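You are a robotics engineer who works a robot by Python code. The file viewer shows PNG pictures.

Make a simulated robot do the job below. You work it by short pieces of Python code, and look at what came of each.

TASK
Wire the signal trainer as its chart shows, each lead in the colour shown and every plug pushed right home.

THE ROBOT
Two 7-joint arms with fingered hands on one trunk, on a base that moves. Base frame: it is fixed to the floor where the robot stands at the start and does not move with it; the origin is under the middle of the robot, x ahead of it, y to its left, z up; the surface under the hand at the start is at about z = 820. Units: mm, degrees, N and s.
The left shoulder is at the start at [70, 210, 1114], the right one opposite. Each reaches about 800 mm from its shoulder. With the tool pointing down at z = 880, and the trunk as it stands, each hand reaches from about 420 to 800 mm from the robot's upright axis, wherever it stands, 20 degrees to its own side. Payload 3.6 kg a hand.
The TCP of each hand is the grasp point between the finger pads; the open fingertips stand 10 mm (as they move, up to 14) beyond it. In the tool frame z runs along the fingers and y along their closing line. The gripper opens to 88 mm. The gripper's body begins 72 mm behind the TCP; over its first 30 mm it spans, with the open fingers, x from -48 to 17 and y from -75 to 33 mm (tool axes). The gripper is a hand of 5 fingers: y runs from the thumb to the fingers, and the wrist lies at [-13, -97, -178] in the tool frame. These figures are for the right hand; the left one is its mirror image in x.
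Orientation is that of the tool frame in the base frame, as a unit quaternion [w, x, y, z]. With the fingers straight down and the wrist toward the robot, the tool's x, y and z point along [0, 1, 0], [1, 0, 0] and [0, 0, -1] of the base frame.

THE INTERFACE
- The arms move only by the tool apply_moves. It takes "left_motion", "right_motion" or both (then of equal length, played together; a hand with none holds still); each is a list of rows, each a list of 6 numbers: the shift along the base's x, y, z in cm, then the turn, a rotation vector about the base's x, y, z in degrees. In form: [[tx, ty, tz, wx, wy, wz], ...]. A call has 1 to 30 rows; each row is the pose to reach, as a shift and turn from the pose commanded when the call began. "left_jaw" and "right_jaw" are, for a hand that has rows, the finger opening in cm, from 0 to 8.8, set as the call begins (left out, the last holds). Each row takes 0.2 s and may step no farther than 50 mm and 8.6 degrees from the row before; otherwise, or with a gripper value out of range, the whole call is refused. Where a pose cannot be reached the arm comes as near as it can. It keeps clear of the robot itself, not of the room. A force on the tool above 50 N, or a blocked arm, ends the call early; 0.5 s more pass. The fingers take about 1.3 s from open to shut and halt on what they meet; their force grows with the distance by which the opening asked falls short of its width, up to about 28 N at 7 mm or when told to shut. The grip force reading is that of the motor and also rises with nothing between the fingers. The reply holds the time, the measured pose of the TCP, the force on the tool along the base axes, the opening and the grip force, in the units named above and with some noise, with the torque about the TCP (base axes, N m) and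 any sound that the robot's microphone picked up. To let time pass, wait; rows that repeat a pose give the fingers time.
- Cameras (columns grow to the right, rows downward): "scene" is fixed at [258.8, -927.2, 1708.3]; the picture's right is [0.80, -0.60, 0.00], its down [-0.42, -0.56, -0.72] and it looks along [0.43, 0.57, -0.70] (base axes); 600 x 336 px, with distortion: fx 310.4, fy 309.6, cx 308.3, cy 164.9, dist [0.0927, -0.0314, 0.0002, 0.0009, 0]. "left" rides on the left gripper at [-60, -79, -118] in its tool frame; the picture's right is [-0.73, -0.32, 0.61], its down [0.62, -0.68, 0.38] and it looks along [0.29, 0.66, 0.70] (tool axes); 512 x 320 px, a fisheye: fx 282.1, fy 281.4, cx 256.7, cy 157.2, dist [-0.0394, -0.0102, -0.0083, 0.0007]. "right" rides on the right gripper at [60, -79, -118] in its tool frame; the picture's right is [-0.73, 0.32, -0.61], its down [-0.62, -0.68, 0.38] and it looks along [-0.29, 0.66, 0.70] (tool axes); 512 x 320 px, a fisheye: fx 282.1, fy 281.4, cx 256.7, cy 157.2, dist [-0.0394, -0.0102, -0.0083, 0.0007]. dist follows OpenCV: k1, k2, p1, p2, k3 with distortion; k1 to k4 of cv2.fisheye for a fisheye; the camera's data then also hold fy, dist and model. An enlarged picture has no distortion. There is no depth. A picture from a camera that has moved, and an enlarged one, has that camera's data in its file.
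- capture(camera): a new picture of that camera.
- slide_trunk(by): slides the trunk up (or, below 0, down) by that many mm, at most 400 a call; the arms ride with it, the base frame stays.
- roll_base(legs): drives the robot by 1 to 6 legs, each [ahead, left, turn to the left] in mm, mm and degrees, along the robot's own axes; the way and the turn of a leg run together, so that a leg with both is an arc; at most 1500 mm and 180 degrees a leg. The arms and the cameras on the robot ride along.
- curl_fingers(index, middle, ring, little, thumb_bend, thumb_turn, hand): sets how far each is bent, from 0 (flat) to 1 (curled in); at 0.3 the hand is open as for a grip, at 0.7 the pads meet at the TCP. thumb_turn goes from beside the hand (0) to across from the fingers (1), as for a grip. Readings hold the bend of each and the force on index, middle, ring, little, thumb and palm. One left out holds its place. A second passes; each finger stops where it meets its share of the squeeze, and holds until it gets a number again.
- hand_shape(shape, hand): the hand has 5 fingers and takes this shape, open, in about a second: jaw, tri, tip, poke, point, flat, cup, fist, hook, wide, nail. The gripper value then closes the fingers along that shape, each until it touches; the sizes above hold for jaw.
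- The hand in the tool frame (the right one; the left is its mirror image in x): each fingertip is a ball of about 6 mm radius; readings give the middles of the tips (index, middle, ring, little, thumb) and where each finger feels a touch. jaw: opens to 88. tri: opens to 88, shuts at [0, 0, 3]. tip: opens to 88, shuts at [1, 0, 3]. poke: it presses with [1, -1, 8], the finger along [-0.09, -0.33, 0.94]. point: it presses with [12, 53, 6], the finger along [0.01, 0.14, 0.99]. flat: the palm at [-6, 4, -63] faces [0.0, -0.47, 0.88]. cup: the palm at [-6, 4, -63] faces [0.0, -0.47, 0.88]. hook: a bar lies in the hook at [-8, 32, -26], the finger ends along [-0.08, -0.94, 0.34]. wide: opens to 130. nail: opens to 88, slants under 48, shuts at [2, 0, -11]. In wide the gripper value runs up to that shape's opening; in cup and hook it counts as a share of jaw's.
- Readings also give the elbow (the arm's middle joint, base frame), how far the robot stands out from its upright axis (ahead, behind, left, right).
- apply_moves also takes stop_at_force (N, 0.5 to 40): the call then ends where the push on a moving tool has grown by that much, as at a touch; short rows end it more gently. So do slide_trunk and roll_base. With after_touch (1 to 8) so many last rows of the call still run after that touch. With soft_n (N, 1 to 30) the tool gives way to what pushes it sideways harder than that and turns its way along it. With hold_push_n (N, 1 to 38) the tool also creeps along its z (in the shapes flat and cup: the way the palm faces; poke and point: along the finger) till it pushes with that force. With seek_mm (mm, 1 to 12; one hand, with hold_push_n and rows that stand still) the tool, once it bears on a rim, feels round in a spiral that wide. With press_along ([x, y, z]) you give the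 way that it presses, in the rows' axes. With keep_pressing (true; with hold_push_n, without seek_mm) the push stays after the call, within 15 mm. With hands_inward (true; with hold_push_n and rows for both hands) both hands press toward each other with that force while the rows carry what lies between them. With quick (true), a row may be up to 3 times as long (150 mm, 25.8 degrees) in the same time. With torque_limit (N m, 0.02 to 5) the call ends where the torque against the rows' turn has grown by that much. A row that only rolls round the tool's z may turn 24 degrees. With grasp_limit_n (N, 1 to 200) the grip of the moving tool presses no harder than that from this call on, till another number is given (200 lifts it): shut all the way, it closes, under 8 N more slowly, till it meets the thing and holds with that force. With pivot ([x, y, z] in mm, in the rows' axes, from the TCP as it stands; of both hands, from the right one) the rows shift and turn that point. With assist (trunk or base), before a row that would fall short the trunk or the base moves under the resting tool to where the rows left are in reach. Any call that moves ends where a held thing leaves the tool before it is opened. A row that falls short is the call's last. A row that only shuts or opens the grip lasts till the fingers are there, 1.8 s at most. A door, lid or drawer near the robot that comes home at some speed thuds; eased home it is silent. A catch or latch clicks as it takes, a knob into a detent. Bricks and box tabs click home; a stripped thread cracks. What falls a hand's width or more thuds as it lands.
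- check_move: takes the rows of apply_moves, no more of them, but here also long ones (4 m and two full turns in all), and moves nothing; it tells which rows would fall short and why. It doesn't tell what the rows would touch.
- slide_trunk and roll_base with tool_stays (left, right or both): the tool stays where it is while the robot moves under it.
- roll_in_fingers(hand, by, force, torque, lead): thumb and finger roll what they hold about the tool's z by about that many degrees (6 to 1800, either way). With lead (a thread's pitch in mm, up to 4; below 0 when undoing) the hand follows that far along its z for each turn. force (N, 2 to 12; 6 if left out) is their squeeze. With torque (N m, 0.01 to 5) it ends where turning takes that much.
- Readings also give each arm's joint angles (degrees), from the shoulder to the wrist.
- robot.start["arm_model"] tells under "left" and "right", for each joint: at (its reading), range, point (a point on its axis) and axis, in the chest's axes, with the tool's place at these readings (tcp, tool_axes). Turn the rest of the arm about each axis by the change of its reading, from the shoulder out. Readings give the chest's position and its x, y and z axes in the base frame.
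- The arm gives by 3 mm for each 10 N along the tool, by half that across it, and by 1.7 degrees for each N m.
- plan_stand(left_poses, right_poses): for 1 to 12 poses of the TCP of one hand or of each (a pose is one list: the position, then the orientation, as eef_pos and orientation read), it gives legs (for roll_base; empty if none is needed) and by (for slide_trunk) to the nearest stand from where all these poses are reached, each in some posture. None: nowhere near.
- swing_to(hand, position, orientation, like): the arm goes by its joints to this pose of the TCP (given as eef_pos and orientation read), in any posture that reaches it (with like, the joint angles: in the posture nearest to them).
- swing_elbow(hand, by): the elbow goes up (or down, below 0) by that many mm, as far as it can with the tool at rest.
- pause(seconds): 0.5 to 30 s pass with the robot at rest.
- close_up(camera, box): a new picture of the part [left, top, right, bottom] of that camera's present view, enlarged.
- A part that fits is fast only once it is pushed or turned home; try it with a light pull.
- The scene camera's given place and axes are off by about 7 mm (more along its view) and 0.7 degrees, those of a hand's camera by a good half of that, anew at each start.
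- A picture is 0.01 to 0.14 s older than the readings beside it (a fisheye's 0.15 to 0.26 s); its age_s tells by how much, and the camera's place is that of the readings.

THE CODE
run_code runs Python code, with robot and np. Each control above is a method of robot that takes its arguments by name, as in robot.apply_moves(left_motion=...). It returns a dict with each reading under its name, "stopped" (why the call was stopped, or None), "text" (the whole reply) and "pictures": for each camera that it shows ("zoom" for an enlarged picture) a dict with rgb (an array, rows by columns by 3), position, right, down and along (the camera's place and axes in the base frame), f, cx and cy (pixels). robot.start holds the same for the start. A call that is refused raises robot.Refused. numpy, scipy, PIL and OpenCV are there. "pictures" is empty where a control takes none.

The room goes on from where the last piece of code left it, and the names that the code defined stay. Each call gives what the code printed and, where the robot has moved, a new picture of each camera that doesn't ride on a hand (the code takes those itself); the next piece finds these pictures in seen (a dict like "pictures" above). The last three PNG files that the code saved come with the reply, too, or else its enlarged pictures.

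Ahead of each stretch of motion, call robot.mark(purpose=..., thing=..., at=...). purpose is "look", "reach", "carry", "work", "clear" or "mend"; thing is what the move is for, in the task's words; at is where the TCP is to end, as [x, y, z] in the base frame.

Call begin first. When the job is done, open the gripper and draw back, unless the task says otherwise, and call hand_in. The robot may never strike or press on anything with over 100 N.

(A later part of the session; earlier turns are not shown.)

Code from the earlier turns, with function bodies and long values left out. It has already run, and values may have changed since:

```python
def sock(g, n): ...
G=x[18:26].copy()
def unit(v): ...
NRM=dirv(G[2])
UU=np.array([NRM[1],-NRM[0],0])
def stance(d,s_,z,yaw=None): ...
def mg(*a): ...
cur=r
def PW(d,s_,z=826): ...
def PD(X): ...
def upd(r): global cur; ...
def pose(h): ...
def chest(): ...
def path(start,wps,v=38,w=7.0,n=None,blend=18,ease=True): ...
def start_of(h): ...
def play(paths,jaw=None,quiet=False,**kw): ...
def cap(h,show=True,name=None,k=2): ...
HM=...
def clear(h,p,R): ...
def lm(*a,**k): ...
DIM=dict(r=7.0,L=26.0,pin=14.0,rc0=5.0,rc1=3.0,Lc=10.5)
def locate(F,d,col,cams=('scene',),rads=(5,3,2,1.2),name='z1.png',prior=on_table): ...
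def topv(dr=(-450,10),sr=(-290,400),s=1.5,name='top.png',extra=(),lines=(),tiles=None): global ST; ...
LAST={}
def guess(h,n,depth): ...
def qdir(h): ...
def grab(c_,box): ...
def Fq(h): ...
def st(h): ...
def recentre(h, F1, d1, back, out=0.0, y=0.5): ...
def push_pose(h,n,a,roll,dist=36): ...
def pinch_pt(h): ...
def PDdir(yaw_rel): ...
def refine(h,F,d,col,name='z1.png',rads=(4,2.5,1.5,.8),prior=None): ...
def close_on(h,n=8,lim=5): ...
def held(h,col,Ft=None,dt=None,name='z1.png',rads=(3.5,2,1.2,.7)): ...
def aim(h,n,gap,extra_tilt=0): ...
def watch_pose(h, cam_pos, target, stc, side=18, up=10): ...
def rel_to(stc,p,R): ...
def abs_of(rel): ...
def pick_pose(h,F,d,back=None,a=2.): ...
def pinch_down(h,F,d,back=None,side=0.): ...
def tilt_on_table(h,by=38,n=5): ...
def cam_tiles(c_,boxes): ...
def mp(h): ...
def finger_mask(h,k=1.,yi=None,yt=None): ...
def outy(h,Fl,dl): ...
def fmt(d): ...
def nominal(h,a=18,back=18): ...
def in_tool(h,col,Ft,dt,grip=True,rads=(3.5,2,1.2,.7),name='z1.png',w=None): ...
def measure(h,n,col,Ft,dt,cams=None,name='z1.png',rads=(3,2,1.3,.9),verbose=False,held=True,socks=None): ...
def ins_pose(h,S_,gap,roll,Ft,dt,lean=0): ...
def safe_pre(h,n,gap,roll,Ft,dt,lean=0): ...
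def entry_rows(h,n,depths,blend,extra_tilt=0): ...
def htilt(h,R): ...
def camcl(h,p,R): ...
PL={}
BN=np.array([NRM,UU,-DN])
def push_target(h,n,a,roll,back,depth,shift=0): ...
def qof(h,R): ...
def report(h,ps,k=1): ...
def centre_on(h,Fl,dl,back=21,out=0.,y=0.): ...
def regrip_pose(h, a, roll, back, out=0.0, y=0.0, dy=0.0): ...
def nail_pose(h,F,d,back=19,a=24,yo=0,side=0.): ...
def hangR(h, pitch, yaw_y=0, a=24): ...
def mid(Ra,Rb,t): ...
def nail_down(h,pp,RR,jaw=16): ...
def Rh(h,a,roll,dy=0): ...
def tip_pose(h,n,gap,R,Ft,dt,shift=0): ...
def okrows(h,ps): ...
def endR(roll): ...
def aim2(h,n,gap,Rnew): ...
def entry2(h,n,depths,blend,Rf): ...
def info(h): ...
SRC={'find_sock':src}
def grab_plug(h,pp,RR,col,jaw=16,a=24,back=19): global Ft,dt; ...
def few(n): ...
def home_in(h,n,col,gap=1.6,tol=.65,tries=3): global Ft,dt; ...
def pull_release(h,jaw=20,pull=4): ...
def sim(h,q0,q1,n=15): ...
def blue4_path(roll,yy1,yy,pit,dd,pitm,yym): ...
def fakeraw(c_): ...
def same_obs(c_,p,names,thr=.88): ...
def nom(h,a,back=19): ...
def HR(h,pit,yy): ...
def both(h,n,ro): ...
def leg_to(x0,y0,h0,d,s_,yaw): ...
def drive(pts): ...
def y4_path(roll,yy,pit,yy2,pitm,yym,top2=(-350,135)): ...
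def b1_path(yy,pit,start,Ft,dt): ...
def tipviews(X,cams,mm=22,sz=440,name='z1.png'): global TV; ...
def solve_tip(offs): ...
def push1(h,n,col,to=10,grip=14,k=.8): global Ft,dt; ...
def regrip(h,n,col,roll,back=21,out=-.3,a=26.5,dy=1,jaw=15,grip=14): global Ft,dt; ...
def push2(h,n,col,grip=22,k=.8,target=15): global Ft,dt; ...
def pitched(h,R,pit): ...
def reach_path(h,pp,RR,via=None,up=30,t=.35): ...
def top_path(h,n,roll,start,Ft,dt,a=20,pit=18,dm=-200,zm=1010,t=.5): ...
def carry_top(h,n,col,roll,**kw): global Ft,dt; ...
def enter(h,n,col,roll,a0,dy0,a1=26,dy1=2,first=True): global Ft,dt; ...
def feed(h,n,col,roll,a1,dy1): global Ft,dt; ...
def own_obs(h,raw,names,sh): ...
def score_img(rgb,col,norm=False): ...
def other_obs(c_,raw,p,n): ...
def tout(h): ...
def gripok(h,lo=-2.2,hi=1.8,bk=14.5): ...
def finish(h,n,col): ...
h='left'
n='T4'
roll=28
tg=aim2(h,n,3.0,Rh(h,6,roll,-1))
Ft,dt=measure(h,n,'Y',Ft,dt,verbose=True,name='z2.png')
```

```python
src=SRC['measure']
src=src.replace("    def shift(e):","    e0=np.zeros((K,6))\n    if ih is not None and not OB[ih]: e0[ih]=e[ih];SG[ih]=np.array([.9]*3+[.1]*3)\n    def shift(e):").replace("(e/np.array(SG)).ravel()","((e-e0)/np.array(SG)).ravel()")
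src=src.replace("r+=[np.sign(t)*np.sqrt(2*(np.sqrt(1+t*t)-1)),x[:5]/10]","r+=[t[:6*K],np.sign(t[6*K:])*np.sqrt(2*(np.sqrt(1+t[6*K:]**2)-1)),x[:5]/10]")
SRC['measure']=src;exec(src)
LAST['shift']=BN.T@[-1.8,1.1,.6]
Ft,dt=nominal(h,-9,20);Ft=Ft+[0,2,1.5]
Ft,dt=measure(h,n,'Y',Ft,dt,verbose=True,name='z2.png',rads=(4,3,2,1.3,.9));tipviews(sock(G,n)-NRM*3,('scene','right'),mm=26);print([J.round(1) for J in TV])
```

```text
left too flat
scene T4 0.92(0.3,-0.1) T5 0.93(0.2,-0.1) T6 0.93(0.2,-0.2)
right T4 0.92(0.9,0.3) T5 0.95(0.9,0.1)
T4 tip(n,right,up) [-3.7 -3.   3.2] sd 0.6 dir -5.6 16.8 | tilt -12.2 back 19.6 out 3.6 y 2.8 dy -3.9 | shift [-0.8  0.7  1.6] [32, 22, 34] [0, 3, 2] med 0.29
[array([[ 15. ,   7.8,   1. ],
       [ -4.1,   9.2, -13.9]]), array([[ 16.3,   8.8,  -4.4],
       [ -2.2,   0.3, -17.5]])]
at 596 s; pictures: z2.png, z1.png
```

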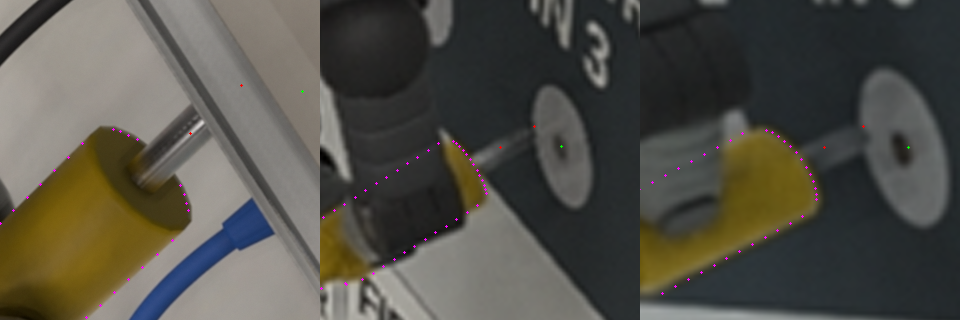

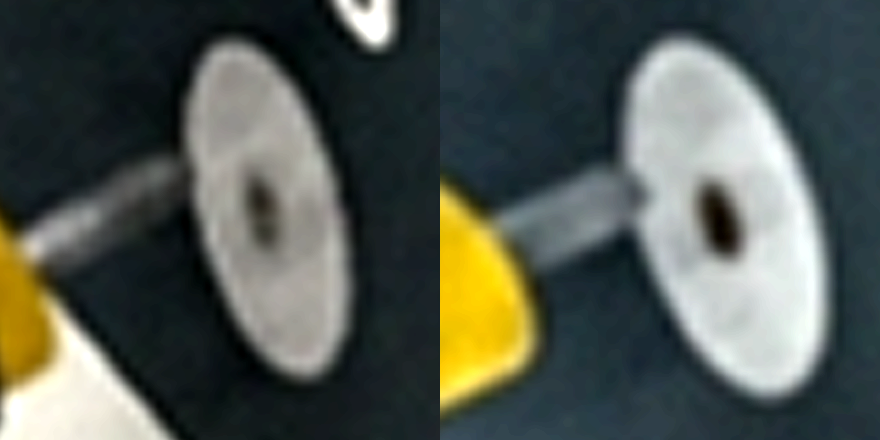

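```python
p0,R0=start_of(h);mv=BN.T@np.array([1.5,2.9,-3.2])
r=play({h:[(p0+mv*.5,R0),(p0+mv,R0)]},quiet=True);st(h)
Ft,dt=measure(h,n,'Y',Ft,dt,name='z2.png');tipviews(sock(G,n)-NRM*3,('scene','right'),mm=26)
```

```text
t 596.4 F(n,q,y) [-0.1 -0.4  0.3] ff [2.6, 2.8] grip 2.8 [[-2.9, 9.0, -9.5], [-2.6, -10.8, -11.0]] [[-2.3, 5.3, -9.6], [-3.4, -6.2, -9.9]] [] 
T4 tip(n,right,up) [-3.8  2.3  2. ] sd 0.6 dir -5.4 15.5 | tilt -10.7 back 20.0 out 2.4 y 1.7 dy -3.4 | shift [-1.6  1.6  0.8] [31, 22, 36] [0, 2, 2] med 0.34
at 596 s; pictures: scene, z2.png, z1.png
```

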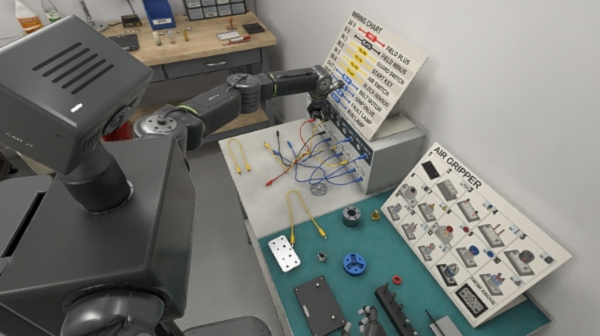

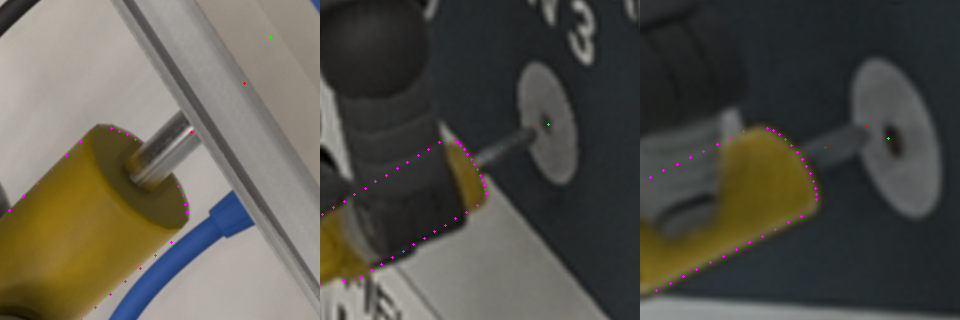

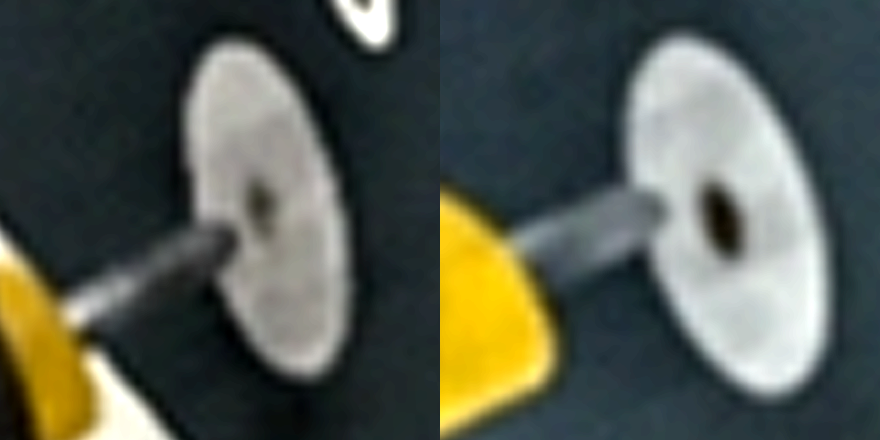

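```python
print(robot.capture(camera='right')['pictures']['right'].get('age_s'))
upd(robot.pause(seconds=.5))
Ft,dt=measure(h,n,'Y',Ft,dt,name='z2.png');tipviews(sock(G,n)-NRM*3,('scene','right'),mm=26)
```

```text
0.236
T4 tip(n,right,up) [-3.1  1.7  0. ] sd 0.6 dir -6.1 14.1 | tilt -9.7 back 19.9 out 2.7 y 1.9 dy -2.1 | shift [-1.   1.5  0.2] [31, 20, 37] [0, 2, 2] med 0.25
at 597 s; pictures: scene, z2.png, z1.png
```

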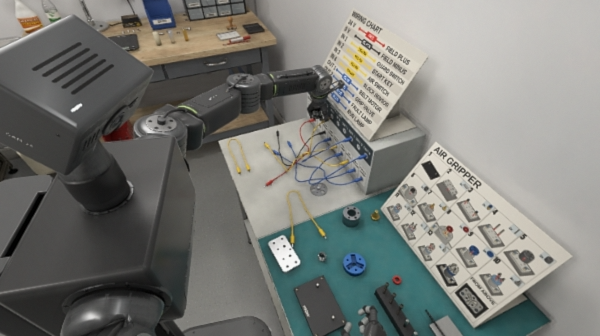

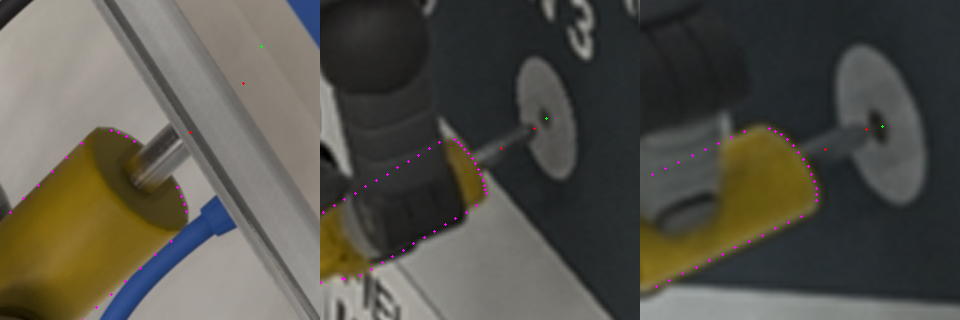

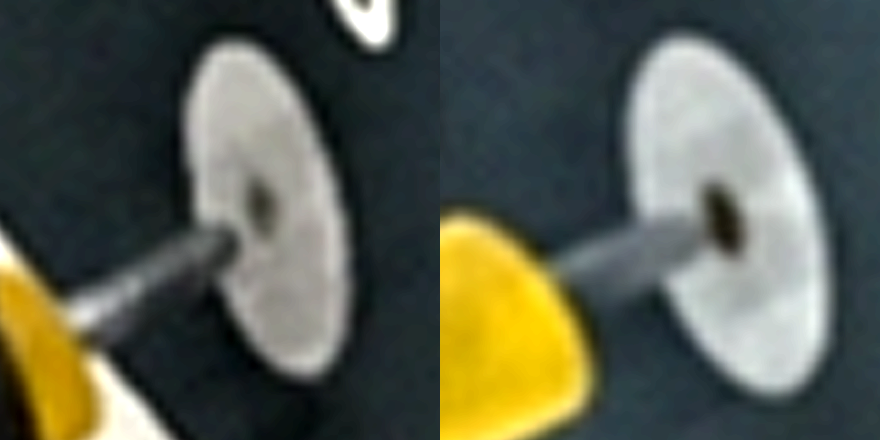

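```python
def nudge(h,n,col,mv,views=True,**kw):
    global Ft,dt
    p0,R0=start_of(h);mv=BN.T@np.array(mv,float)
    r=play({h:[(p0+mv*.7,R0),(p0+mv,R0),(p0+mv,R0)]},quiet=True,**kw)
    Ft,dt=measure(h,n,col,Ft,dt,name='z2.png')
    if views: tipviews(sock(G,n)-NRM*3,('scene','left' if h=='right' else 'right'),mm=26)
nudge(h,n,'Y',[1.0,-1.6,0])
```

```text
T4 tip(n,right,up) [-1.5 -0.1  0.1] sd 0.6 dir -5.7 14.9 | tilt -10.3 back 19.8 out 2.2 y 1.8 dy -2.9 | shift [-1.8  0.8 -0. ] [30, 23, 36] [0, 2, 2] med 0.36
at 598 s; pictures: scene, z2.png, z1.png
```

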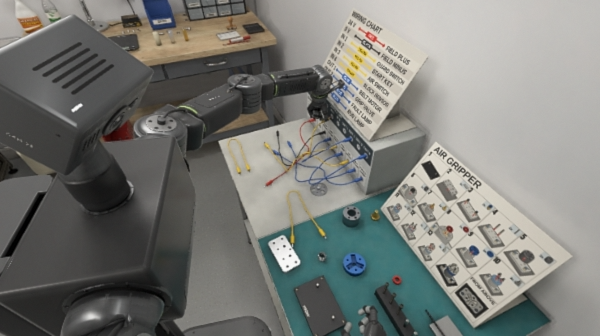

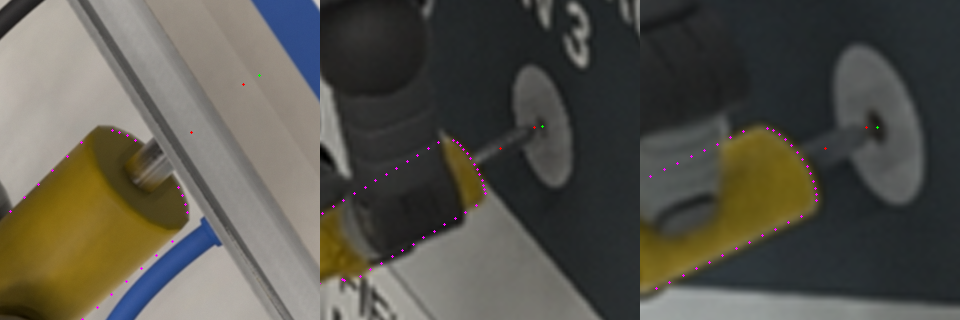

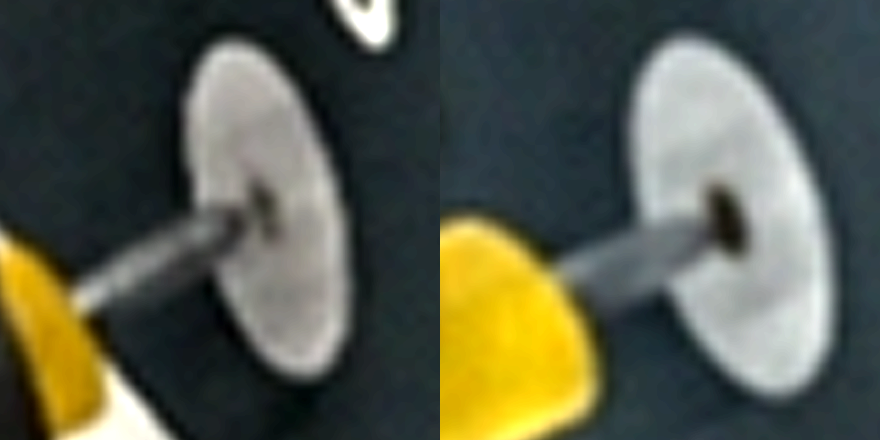

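```python
rows=entry2(h,n,[-.4,.7,1.7,2.1,2.4,2.7,3.0,3.3,3.6,3.6],[0,0,0,.12,.3,.5,.7,.87,1,1],Rh(h,14,roll,-1))
r=play({h:rows},stop_at_force=3,quiet=True);st(h)
Ft,dt=guess(h,n,3);Ft,dt=measure(h,n,'Y',Ft,dt,name='z2.png',rads=(4,3,2,1.3,.9));tipviews(sock(G,n)-NRM*3,('scene','right'),mm=30)
```

```text
t 599.8 F(n,q,y) [-0.9  0.1 -0.8] ff [2.6, 2.6] grip 2.5 [[-2.9, 9.0, -9.5], [-2.6, -10.8, -11.0]] [[-2.0, 4.9, -8.2], [-0.9, -5.7, -9.1]] [] 
T4 tip(n,right,up) [ 2.5 -0.7  0.3] sd 0.6 dir -0.3 3.5 | tilt 10.5 back 20.3 out 3.4 y 1.8 dy -2.4 | shift [-2.2  0.  -1.1] [25, 30, 40] [0, 4, 2] med 0.19
at 600 s; pictures: scene, z2.png, z1.png
```

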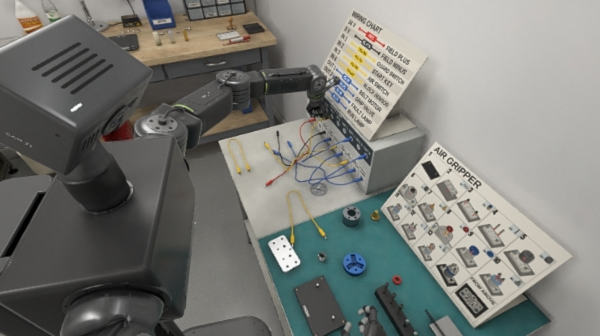

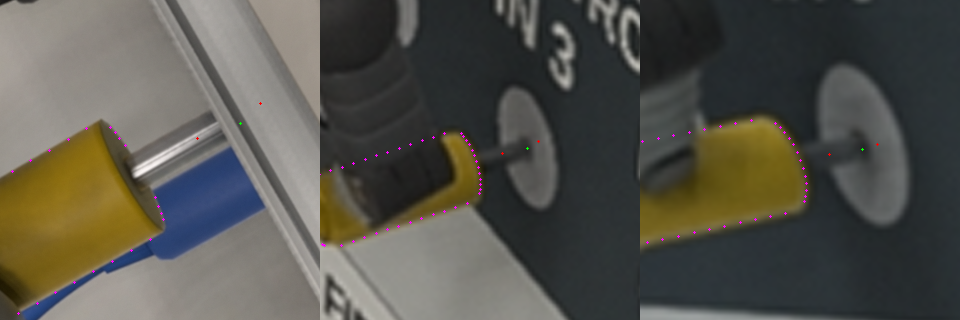

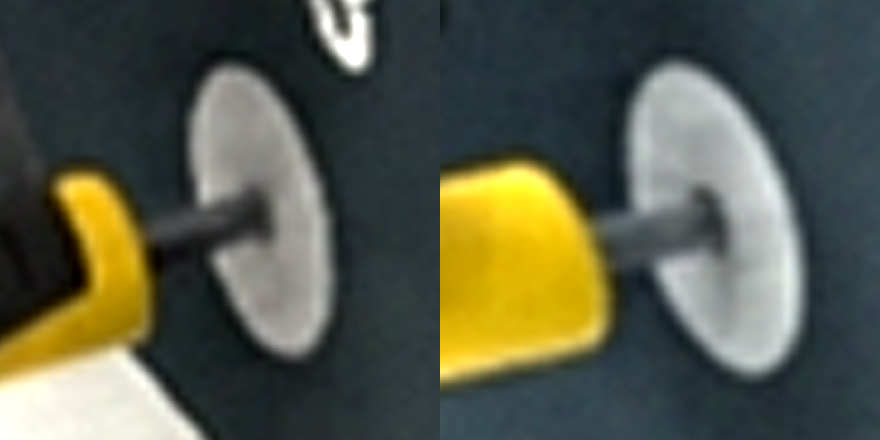

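```python
p0,R0=start_of(h);d_=LAST['d'];lat=(d_-NRM*(d_@NRM))*33*1.1
r=play({h:[(p0+lat*a+NRM*x,R0) for a,x in ((.6,.3),(1,1),(1,2.5),(1,4),(1,5.2),(1,5.2))]},jaw={h:0},grasp_limit_n=7,quiet=True);st(h)
Ft,dt=guess(h,n,5);Ft,dt=measure(h,n,'Y',Ft,dt,inhole=True);gripok(h)
```

```text
t 601.3 F(n,q,y) [-1.4  0.5 -0. ] ff [3.3, 3.2] grip 2.8 [[-2.9, 9.0, -9.5], [-3.1, -11.2, -11.6]] [[0.6, 5.4, -7.2], [-0.7, -5.8, -5.7]] [] 
T4 tip(n,right,up) [ 3.2 -0.1 -0.1] sd 0.4 dir -1.7 -2.7 | tilt 15.5 back 15.7 out 3.6 y 1.2 dy 1.8 | shift [-1.4  0.1 -0.9] [21, 23, 40] [0, 3, 2] med 0.34
out by touch 4.7, blended 4.3 CHECK GRIP
at 601 s; pictures: scene, z1.png
```

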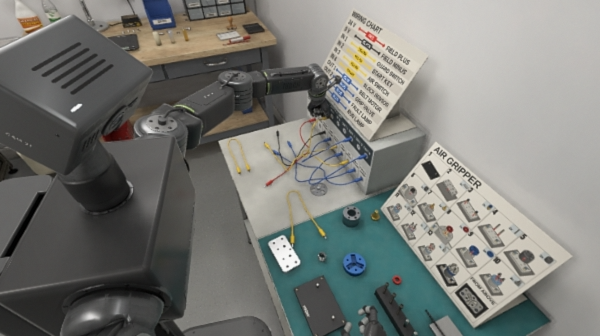

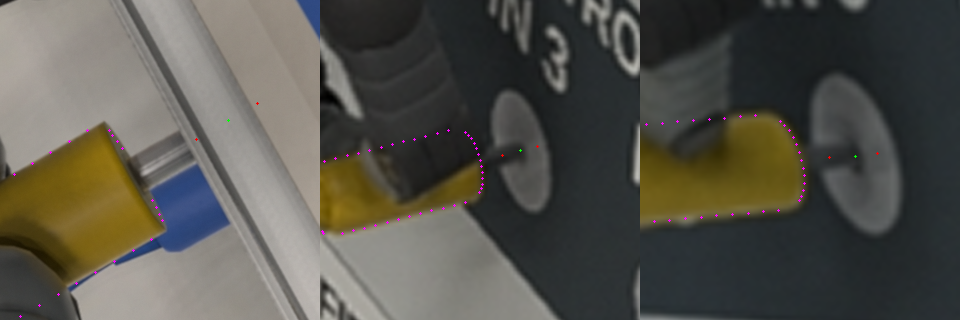

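```python
robot.mark(purpose='mend',thing='yellow plug in IN 3',at=[float(x) for x in (sock(G,n)-NRM*30)])
p0,R0=start_of(h);dn=np.array([0,0,-1.]);q_=qdir(h)
r=play({h:[(p0+dn*z-UU*z*.2,R0) for z in (2,4,4.8)]},quiet=True);st(h)
p0,R0=start_of(h);pt,Rt=pose(h);m=Rt@mp(h);Rn=Rh(h,18,roll,-1)@Rt.T@R0;tg=(p0+m-Rn@mp(h)+q_*5.2-NRM*5,Rn)
r=play({h:[(p0,R0)]+path((p0,R0),[tg],v=4,w=3,n=3)+[tg]},jaw={h:14},quiet=True);st(h)
pt,Rt=pose(h);d0=unit(NRM+np.array([0,0,.11]));F0=sock(G,n)-d0*10.6
Ft,dt=measure(h,n,'Y',Rt.T@(F0-pt-LAST['shift']),Rt.T@d0,held=False,inhole=True,rads=(3,2,1.3,.9))
```

```text
t 602.4 F(n,q,y) [-1.   0.2 -0.4] ff [2.9, 3.4] grip 3.3 [[-2.9, 9.0, -9.5], [-2.0, -11.0, -10.7]] [[-0.3, 4.9, -5.8], [-1.3, -6.7, -6.9]] [] 
t 604.3 F(n,q,y) [ 0.5 -0.7  0.4] ff [0.1, 0.0] grip 0.0 [[-2.9, 13.5, -9.6], [-2.3, -14.3, -10.8]] [] [] 
T4 tip(n,right,up) [ 2.8 -0.   0.2] sd 0.2 dir -0.6 10.0 | tilt 8.9 back 19.8 out 0.8 y 2.7 dy -5.4 | shift [-1.3  0.2 -0.6] [27, 28, 38] [0, 3, 2] med 0.17
at 604 s; pictures: scene, z1.png
```

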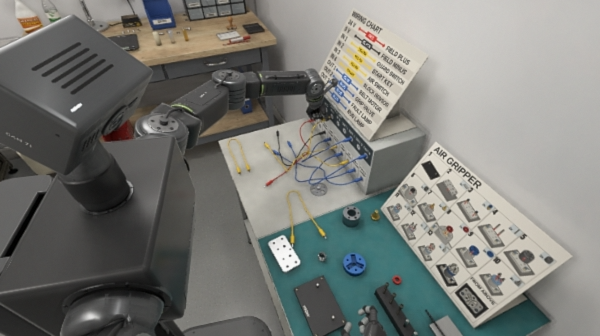

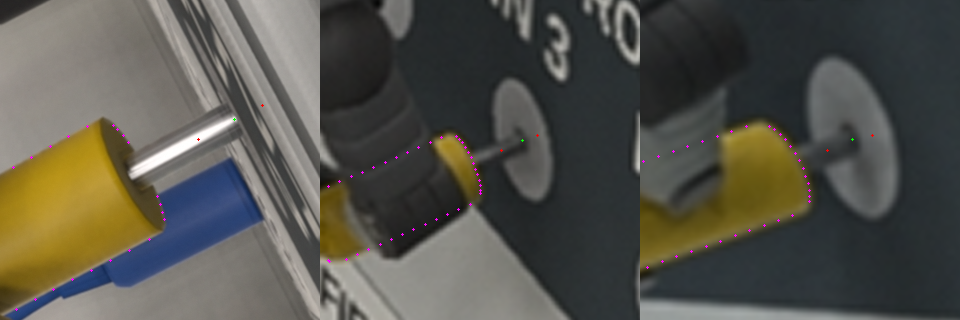

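```python
p0,R0=start_of(h);tg=(p0+qdir(h)*1.2+R0[:,1]*.5,R0)
r=play({h:[tg]*5},jaw={h:0},grasp_limit_n=8,quiet=True);st(h)
pt,Rt=pose(h);Ft,dt=measure(h,n,'Y',Rt.T@(LAST['F']-pt-LAST['shift']),Rt.T@LAST['d'],inhole=True,rads=(2.5,2,1.3,.9));gripok(h)
```

```text
t 605.8 F(n,q,y) [ 0.2  0.1 -0. ] ff [5.8, 6.0] grip 8.2 [[-3.0, 8.9, -9.2], [-1.5, -11.0, -11.5]] [[-1.0, 4.1, -9.2], [-2.4, -6.3, -9.0]] [] 
T4 tip(n,right,up) [ 2.6 -0.1  0.2] sd 0.2 dir -1.5 10.6 | tilt 7.9 back 20.0 out -0.1 y 1.2 dy -4.9 | shift [-2.4  0.6 -0.6] [26, 26, 37] [0, 3, 2] med 0.16
out by touch 1.6, blended 1.0
at 606 s; pictures: scene, z1.png
```

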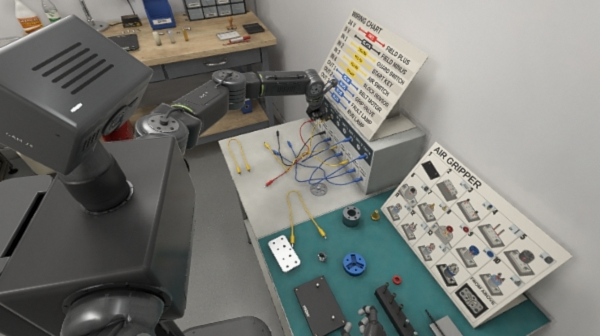

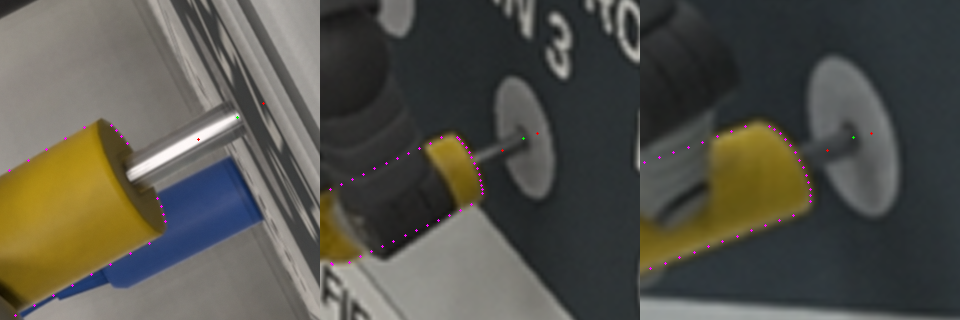

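```python
robot.mark(purpose='work',thing='yellow lead plug into IN 3',at=[float(x) for x in (sock(G,n)-NRM*20)])
p0,R0=start_of(h);d_=LAST['d'];lat=(d_-NRM*(d_@NRM))*32.5*.95
r=play({h:[(p0+lat*a+NRM*x,R0) for a,x in ((.3,0),(.6,0),(.9,.2),(1,1),(1,2.5),(1,4.2),(1,6),(1,7),(1,7))]},jaw={h:0},grasp_limit_n=11,quiet=True);st(h)
Ft,dt=guess(h,n,6.5);Ft,dt=measure(h,n,'Y',Ft,dt,inhole=True);gripok(h)
```

```text
t 607.7 F(n,q,y) [-4.7  1.   2.1] ff [11.4, 9.2] grip 10.8 [[-6.6, 8.0, -9.8], [-2.5, -9.5, -11.7]] [[-6.8, 4.9, -7.6], [-2.2, -6.5, -8.9]] [] 
T4 tip(n,right,up) [6.7 0.1 0.4] sd 0.2 dir 1.2 3.8 | tilt 15.3 back 19.1 out 1.2 y 1.7 dy -4.2 | shift [-2.5  0.6 -0.9] [24, 26, 39] [0, 3, 2] med 0.19
out by touch 1.7, blended 1.6
at 608 s; pictures: scene, z1.png
```

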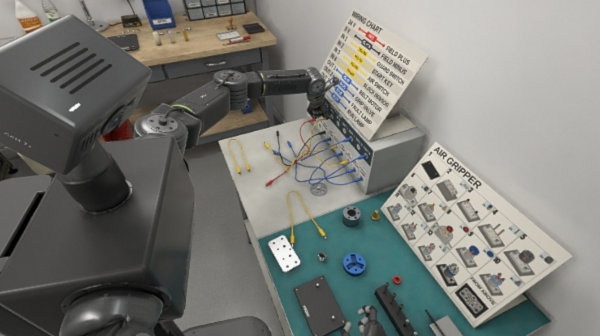

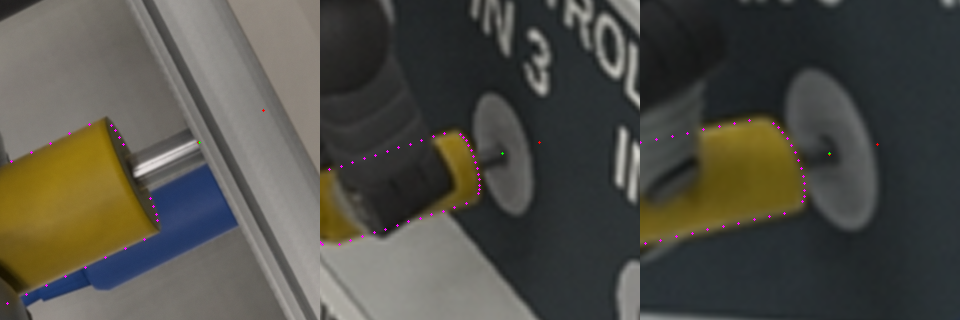

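```python
def push2(h,n,col,grip=22,k=.8,target=15):
    global Ft,dt
    p0,R0=start_of(h);d=LAST['d'];x0=LAST['err'][0];lat=(d-NRM*(d@NRM))*(LAST['o']['back']+DIM['pin']-3)*k;L=13.5-x0+(target+Fq(h)[0])/2.3+1.2
    wait=[(.3,0)]*(3 if cur[h+'_finger forces'][0]<9 else 0)
    r=play({h:[(p0+lat*a+NRM*L*b,R0) for a,b in wait+[(.6,.03),(1,.12),(1,.3),(1,.5),(1,.7),(1,.87),(1,1),(1,1)]]},jaw={h:0},grasp_limit_n=grip,quiet=True);st(h)
    Ft,dt=guess(h,n,13);Ft,dt=measure(h,n,col,Ft,dt,inhole=True);info(h)
push2(h,n,'Y',k=.45)
```

```text
t 609.6 F(n,q,y) [-15.1   3.1  -2.5] ff [21.6, 21.2] grip 21.8 [[-2.8, 7.3, -10.5], [-0.9, -10.7, -12.4]] [[-2.3, 5.1, -7.8], [-1.4, -5.9, -7.3]] ['heard: snap'] 
T4 tip(n,right,up) [13.8  0.2  0.1] sd 0.4 dir 1.2 0.5 | tilt 18.2 back 18.0 out 0.9 y 1.7 dy -2.6 | shift [-2.5  1.6 -0.1] [10, 16, 39] [0, 3, 2] med 0.22
hand tilt/dy [18.1 -1.3] cam -5 q [69.1, 62.9, -75.6, 44.5, 76.4, -65.9, 98.5]
at 610 s; pictures: scene, z1.png
```

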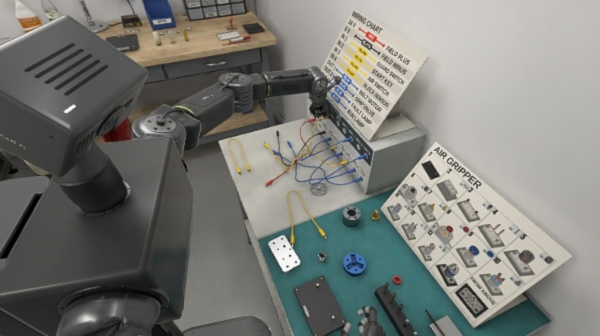

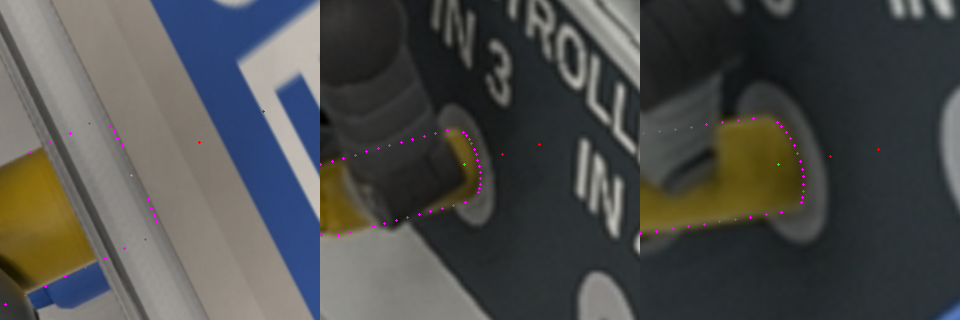

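```python
h='left';pull_release(h,18,4)
PL['Y3b']=locate(*PL['Y3b'],'Y',name='z1.png');F,d=PL['Y3b'];pp,RR=nail_pose(h,F,d,19.5,24,-3,0)
ps=reach_path(h,pp,RR,via=PW(-170,40,1030),t=.3);print(len(ps),okrows(h,ps+[(pp,RR)]),[clear(h,*p) for p in ps[::3]])
for ss,yw in ((185,-10),(200,-12),(215,-14)):
    stR1=stance(-697,ss,1275,G[2]+yw)
    T={'B2':both(h,'B2',12),'B0':both(h,'B0',35),'Y1':[nail_pose(h,*PL['Y1a'],20,24,0)],'T3':both(h,'T3',50),'T5':both(h,'T5',12),'T0':both(h,'T0',45),'R':[nail_pose(h,PW(-315,70),PDdir(-158),20,24,0)]}
    print(ss,yw,{k:min(lm(h,*p,stR1,15) for p in T[k]) for k in T},[(pit,yy,lm(h,PW(-245,-110,1160),HR(h,pit,yy),stR1,15)) for pit in (80,100) for yy in (-15,0)])
topv()
```

```text
pull 5.0 N [22.0, 21.2]
F [ 629.3  -498.85  826.09] panel [-217.57  357.65  826.09] yaw -95.1 pitch 0.1 {'n': [42], 'inl': 42, 'med': 0.68}
17 ok [(167, 18), (195, 101), (187, 147), (147, 160), (106, 172), (42, 192)]
185 -10 {'B2': 15, 'B0': 31, 'Y1': 22, 'T3': 20, 'T5': -1, 'T0': 21, 'R': 36} [(80, -15, 26), (80, 0, 21), (100, -15, 29), (100, 0, 18)]
200 -12 {'B2': 15, 'B0': 35, 'Y1': 23, 'T3': 20, 'T5': -1, 'T0': 20, 'R': 44} [(80, -15, 28), (80, 0, 20), (100, -15, 25), (100, 0, 14)]
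215 -14 {'B2': 15, 'B0': 33, 'Y1': 23, 'T3': 19, 'T5': -1, 'T0': 11, 'R': 43} [(80, -15, 27), (80, 0, 15), (100, -15, 21), (100, 0, 14)]
at 613 s; pictures: scene, z1.png, top.png
```

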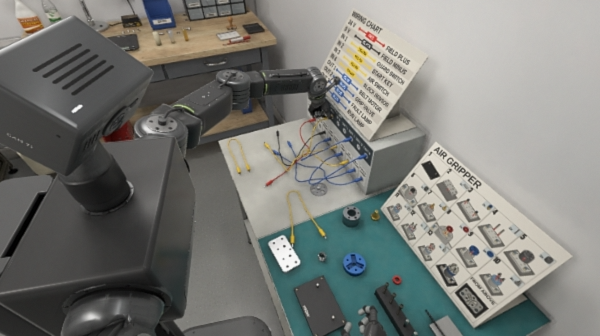

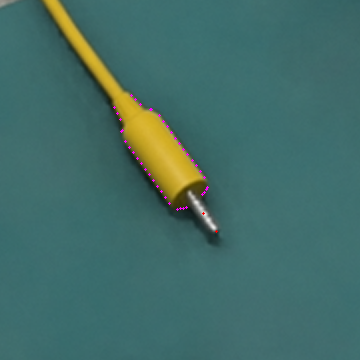

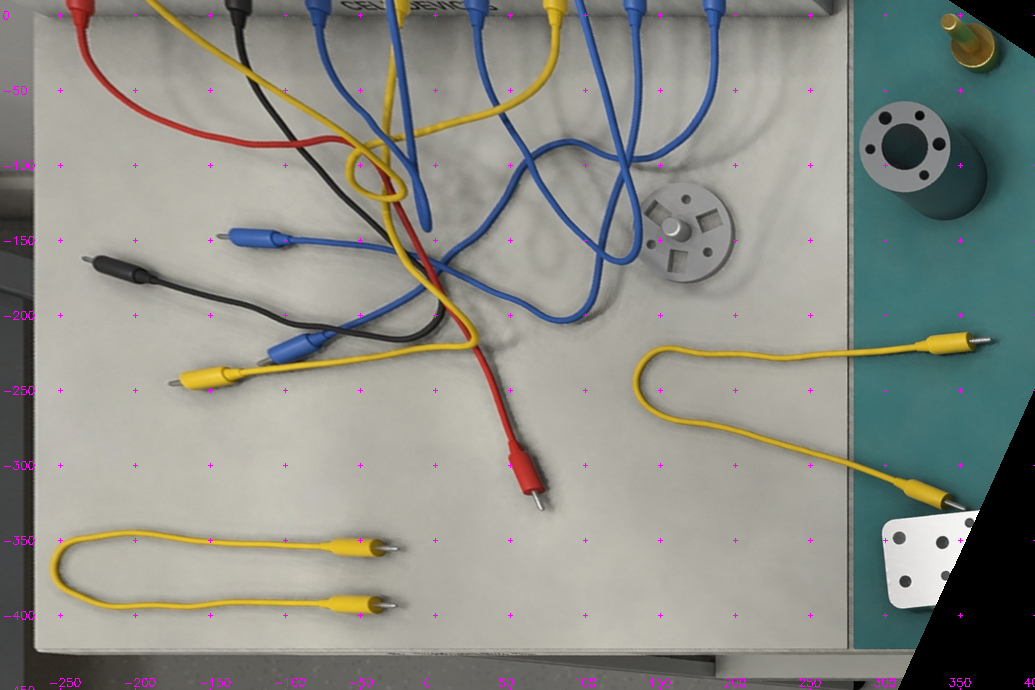

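```python
import inspect
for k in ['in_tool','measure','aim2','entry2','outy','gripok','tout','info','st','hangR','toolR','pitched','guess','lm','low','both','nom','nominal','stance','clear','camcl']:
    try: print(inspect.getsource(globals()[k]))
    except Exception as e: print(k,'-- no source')
topv(dr=(-450,10),sr=(-290,480),s=1.4)
cap('right')
```

```text
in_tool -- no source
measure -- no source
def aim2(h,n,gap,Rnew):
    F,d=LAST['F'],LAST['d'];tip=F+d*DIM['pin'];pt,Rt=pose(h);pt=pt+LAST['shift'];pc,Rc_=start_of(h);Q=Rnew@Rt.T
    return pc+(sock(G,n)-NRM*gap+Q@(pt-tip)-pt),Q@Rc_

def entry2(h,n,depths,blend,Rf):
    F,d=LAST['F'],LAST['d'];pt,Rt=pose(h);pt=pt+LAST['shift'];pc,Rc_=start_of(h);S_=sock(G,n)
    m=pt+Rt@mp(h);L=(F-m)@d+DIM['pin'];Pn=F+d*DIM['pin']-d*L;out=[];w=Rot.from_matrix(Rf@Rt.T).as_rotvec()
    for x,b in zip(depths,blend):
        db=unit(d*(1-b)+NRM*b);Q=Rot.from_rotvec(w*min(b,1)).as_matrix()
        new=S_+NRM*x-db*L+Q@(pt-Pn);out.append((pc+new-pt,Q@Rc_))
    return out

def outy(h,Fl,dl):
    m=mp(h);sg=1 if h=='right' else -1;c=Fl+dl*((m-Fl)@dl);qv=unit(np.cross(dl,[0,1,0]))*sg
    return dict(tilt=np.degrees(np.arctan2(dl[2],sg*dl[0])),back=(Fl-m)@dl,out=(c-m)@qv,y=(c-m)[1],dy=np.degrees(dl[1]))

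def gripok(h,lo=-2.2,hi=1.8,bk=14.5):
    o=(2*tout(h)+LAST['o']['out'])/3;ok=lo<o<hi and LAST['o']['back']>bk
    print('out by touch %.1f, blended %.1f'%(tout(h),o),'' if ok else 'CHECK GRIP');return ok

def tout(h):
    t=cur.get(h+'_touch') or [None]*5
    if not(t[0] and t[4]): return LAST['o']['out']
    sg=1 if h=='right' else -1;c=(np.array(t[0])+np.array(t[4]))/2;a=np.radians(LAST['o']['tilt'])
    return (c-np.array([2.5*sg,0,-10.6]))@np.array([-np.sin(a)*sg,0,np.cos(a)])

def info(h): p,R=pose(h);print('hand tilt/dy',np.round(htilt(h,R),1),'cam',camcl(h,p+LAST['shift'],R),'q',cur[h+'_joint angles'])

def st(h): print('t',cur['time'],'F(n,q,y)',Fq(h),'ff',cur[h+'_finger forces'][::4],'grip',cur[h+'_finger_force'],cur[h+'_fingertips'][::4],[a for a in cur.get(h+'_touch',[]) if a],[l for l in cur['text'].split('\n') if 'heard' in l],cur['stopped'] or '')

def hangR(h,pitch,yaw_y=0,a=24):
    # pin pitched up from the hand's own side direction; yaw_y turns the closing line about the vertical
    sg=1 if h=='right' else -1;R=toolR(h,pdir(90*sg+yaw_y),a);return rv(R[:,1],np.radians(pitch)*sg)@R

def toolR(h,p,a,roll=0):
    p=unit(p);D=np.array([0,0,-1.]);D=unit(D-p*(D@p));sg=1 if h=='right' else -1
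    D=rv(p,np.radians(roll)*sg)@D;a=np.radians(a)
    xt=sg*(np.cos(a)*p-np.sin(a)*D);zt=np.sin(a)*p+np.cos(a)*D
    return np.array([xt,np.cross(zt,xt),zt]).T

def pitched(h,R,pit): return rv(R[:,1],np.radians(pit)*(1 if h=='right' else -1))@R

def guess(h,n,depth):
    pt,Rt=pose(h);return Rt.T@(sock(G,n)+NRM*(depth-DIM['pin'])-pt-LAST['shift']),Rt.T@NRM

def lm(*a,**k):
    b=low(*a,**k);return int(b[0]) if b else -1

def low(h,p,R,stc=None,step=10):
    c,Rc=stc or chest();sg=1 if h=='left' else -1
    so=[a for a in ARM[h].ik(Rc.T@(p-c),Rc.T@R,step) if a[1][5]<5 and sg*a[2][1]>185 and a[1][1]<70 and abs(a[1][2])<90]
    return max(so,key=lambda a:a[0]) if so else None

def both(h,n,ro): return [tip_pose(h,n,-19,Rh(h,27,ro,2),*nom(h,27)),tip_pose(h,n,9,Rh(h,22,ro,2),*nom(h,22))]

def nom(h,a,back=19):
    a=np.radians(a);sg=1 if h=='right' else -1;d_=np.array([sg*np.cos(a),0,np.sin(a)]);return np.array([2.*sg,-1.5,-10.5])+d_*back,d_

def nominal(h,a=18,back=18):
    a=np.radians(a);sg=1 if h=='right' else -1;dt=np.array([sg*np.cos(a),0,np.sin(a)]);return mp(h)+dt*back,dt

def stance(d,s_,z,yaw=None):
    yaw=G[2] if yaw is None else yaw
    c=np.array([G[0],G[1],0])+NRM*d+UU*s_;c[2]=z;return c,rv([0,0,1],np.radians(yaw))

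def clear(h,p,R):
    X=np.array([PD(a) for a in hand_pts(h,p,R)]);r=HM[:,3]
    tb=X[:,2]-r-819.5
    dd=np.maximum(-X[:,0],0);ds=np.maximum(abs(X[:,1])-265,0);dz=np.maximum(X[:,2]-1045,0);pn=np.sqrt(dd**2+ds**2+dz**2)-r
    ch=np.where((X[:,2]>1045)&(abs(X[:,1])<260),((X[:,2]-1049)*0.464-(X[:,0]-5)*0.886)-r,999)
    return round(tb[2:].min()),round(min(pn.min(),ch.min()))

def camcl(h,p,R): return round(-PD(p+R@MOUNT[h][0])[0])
at 613 s; pictures: top.png, right.png
```

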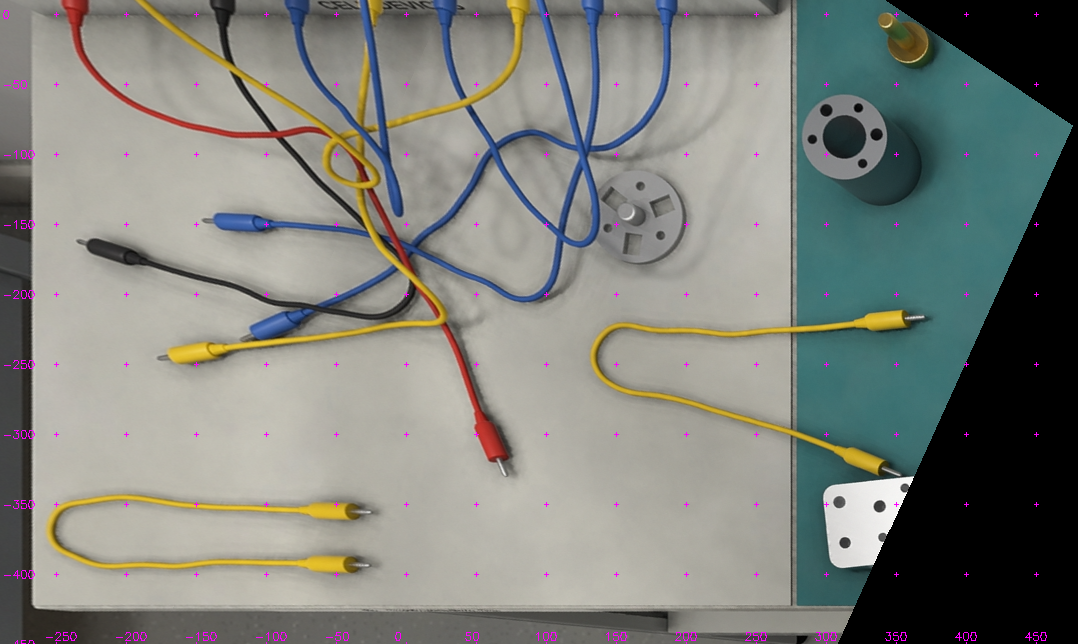

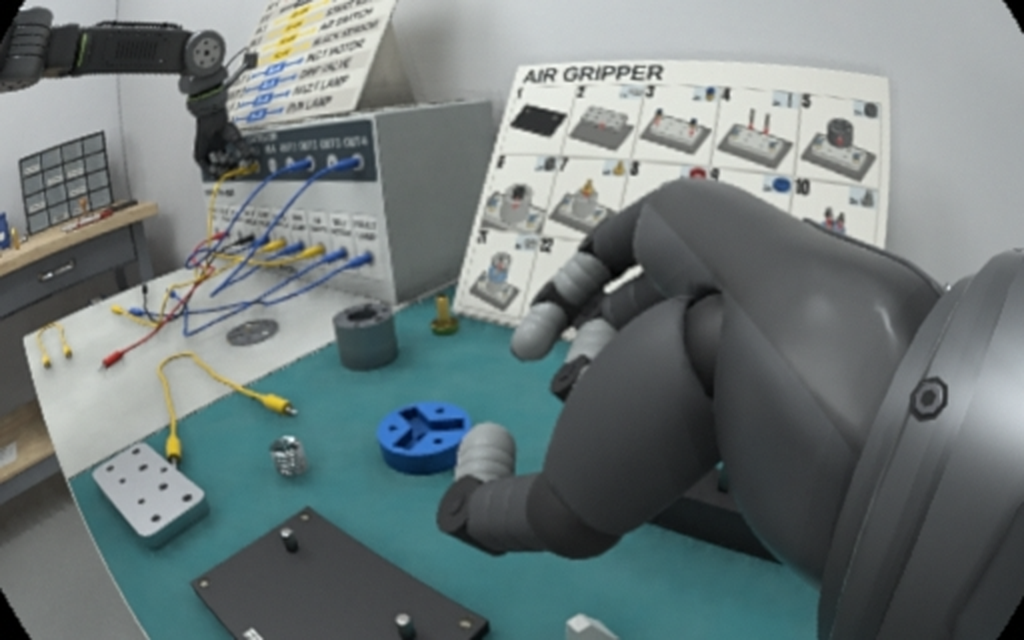

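```python
h='left';F,d=PL['Y3b'];pp,RR=nail_pose(h,F,d,19.5,24,-3,0)
print(len(ps),PD(ps[0][0]),PD(ps[-1][0]),PD(pp),okrows(h,ps));print([clear(h,p,R) for p,R in ps])
assert np.linalg.norm(ps[-1][0]-pp-[0,0,26])<1
robot.mark(purpose='reach',thing='yellow lead for IN4 - BLOCK SENSOR',at=[float(v) for v in pp])
r=play({h:ps[:3]},quiet=True) if False else None
r=play({h:ps},jaw={h:18})
F,d,i_=refine(h,F,d,'Y');print(PD(F))
```

```text
17 [-26.34 -28.02 995.18] [-218.38  341.22  843.22] [-218.38  341.22  817.22] ok
[(167, 18), (182, 42), (189, 71), (195, 101), (201, 118), (200, 134), (187, 147), (174, 143), (160, 157), (147, 160), (133, 164), (120, 168), (106, 172), (92, 182), (69, 191), (42, 192), (29, 192)]
t 617.8 stopped=None
 left pos [631.7, -482.9, 845.9] F [-0.1, 0.0, 0.4] M [-0.02, -0.01, 0.03] w 18.9 grip 0.0 q [49.4, 63.7, -98.2, 114.6, -1.6, -43.3, 123.2]
 >left joints allow a turn about the tool's z of: [330.0, -100.0]
moved by [ 3.34  0.69 -0.72] yaw -95.1 -> -95.1 pitch 0.0 {'n': [28], 'inl': 28, 'med': 0.21}
[-214.42  356.35  825.37]
at 618 s; pictures: scene, z1.png
```

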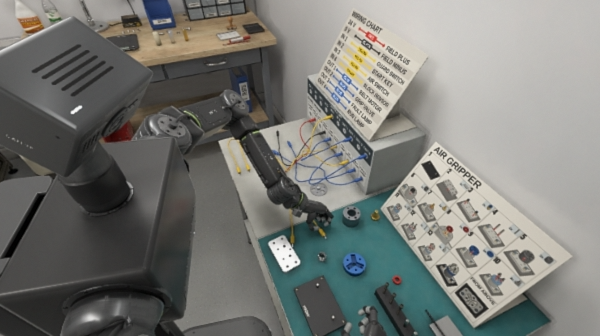

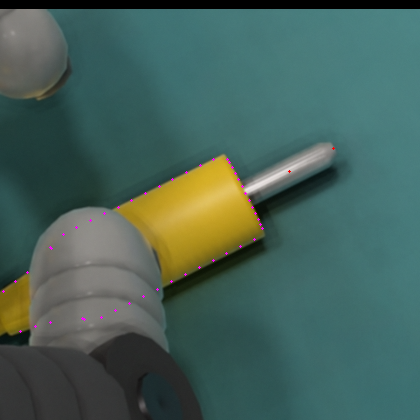

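```python
pp,RR=nail_pose(h,F,d,19.5,24,-3,0)
ok=grab_plug(h,pp,RR,'Y');print(ok,outy(h,Ft,dt))
```

```text
tips [7.3, 29.5, 30.7, 31.4, 7.1] [None, None, None, None, [1.2, -13.0, -6.4]] False [-0.7, 1.3, 1.1]
t 622.1 F(n,q,y) [ 0.2 -2.9  0.2] ff [6.3, 4.1] grip 5.2 [[-3.1, 9.5, -9.4], [-1.7, -10.8, -12.1]] [[-1.2, 7.5, -8.4], [-1.8, -6.9, -11.2]] [] 
tips [5.8, 7.6]
t 623.3 F(n,q,y) [1.  0.4 1. ] ff [2.6, 2.6] grip 3.0 [[-3.1, 9.5, -9.4], [-1.7, -12.3, -12.3]] [[-1.3, 4.6, -9.7], [-1.7, -6.5, -10.9]] [] 
hand cam: tilt 23.8 back 21.7 out -0.7 y 1.7 dy -1.9 {'n': [37], 'inl': 37, 'med': 0.26}
True {'tilt': np.float64(23.78209828365009), 'back': np.float64(21.73724500505073), 'out': np.float64(-0.7088747679177333), 'y': np.float64(1.6540656570141397), 'dy': np.float64(-1.8503824830212396)}
at 623 s; pictures: scene, z1.png
```

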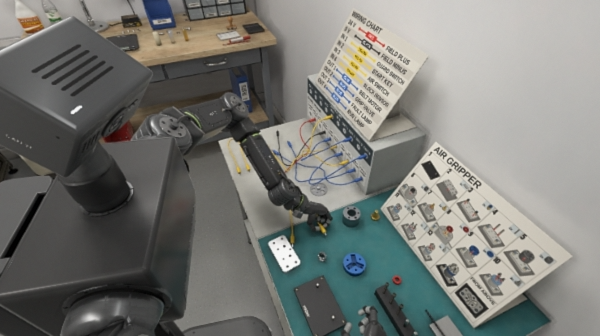

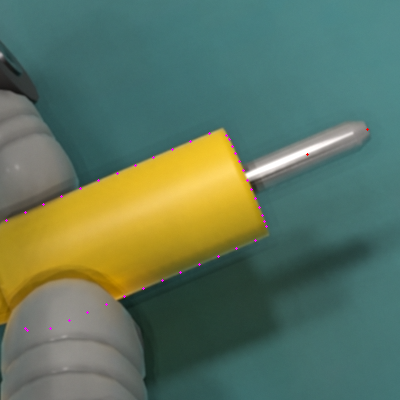

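```python
print(PD(chest()[0]),cur['robot x, y, heading'],cur['left_joint angles'])
for ro in (0,6,12,18):
    for a in (10,15,20,25):
        ps_=[tip_pose(h,'T5',g,Rh(h,a,ro,1),Ft,dt) for g in (9,-19)]
        print(ro,a,[lm(h,*p) for p in ps_],[mg(h,*p,chest(),20) for p in ps_])
```

```text
[-693.82  444.64 1274.4 ] [140.9, -491.4, -25.0] [47.1, 62.8, -96.7, 112.1, -2.8, -41.8, 123.5]
0 10 [18, 22] [23, 23]
0 15 [17, 21] [22, 22]
0 20 [18, 20] [20, 22]
0 25 [17, 20] [19, 23]
6 10 [20, 21] [23, 26]
6 15 [18, 22] [23, 23]
6 20 [18, 21] [23, 22]
6 25 [17, 20] [21, 23]
12 10 [16, 18] [24, 29]
12 15 [18, 20] [23, 26]
12 20 [19, 23] [24, 24]
12 25 [17, 21] [24, 22]
18 10 [12, 14] [28, 28]
18 15 [14, 16] [26, 30]
18 20 [16, 18] [24, 27]
18 25 [17, 21] [24, 25]
at 623 s; pictures: none, as the robot has not moved
```

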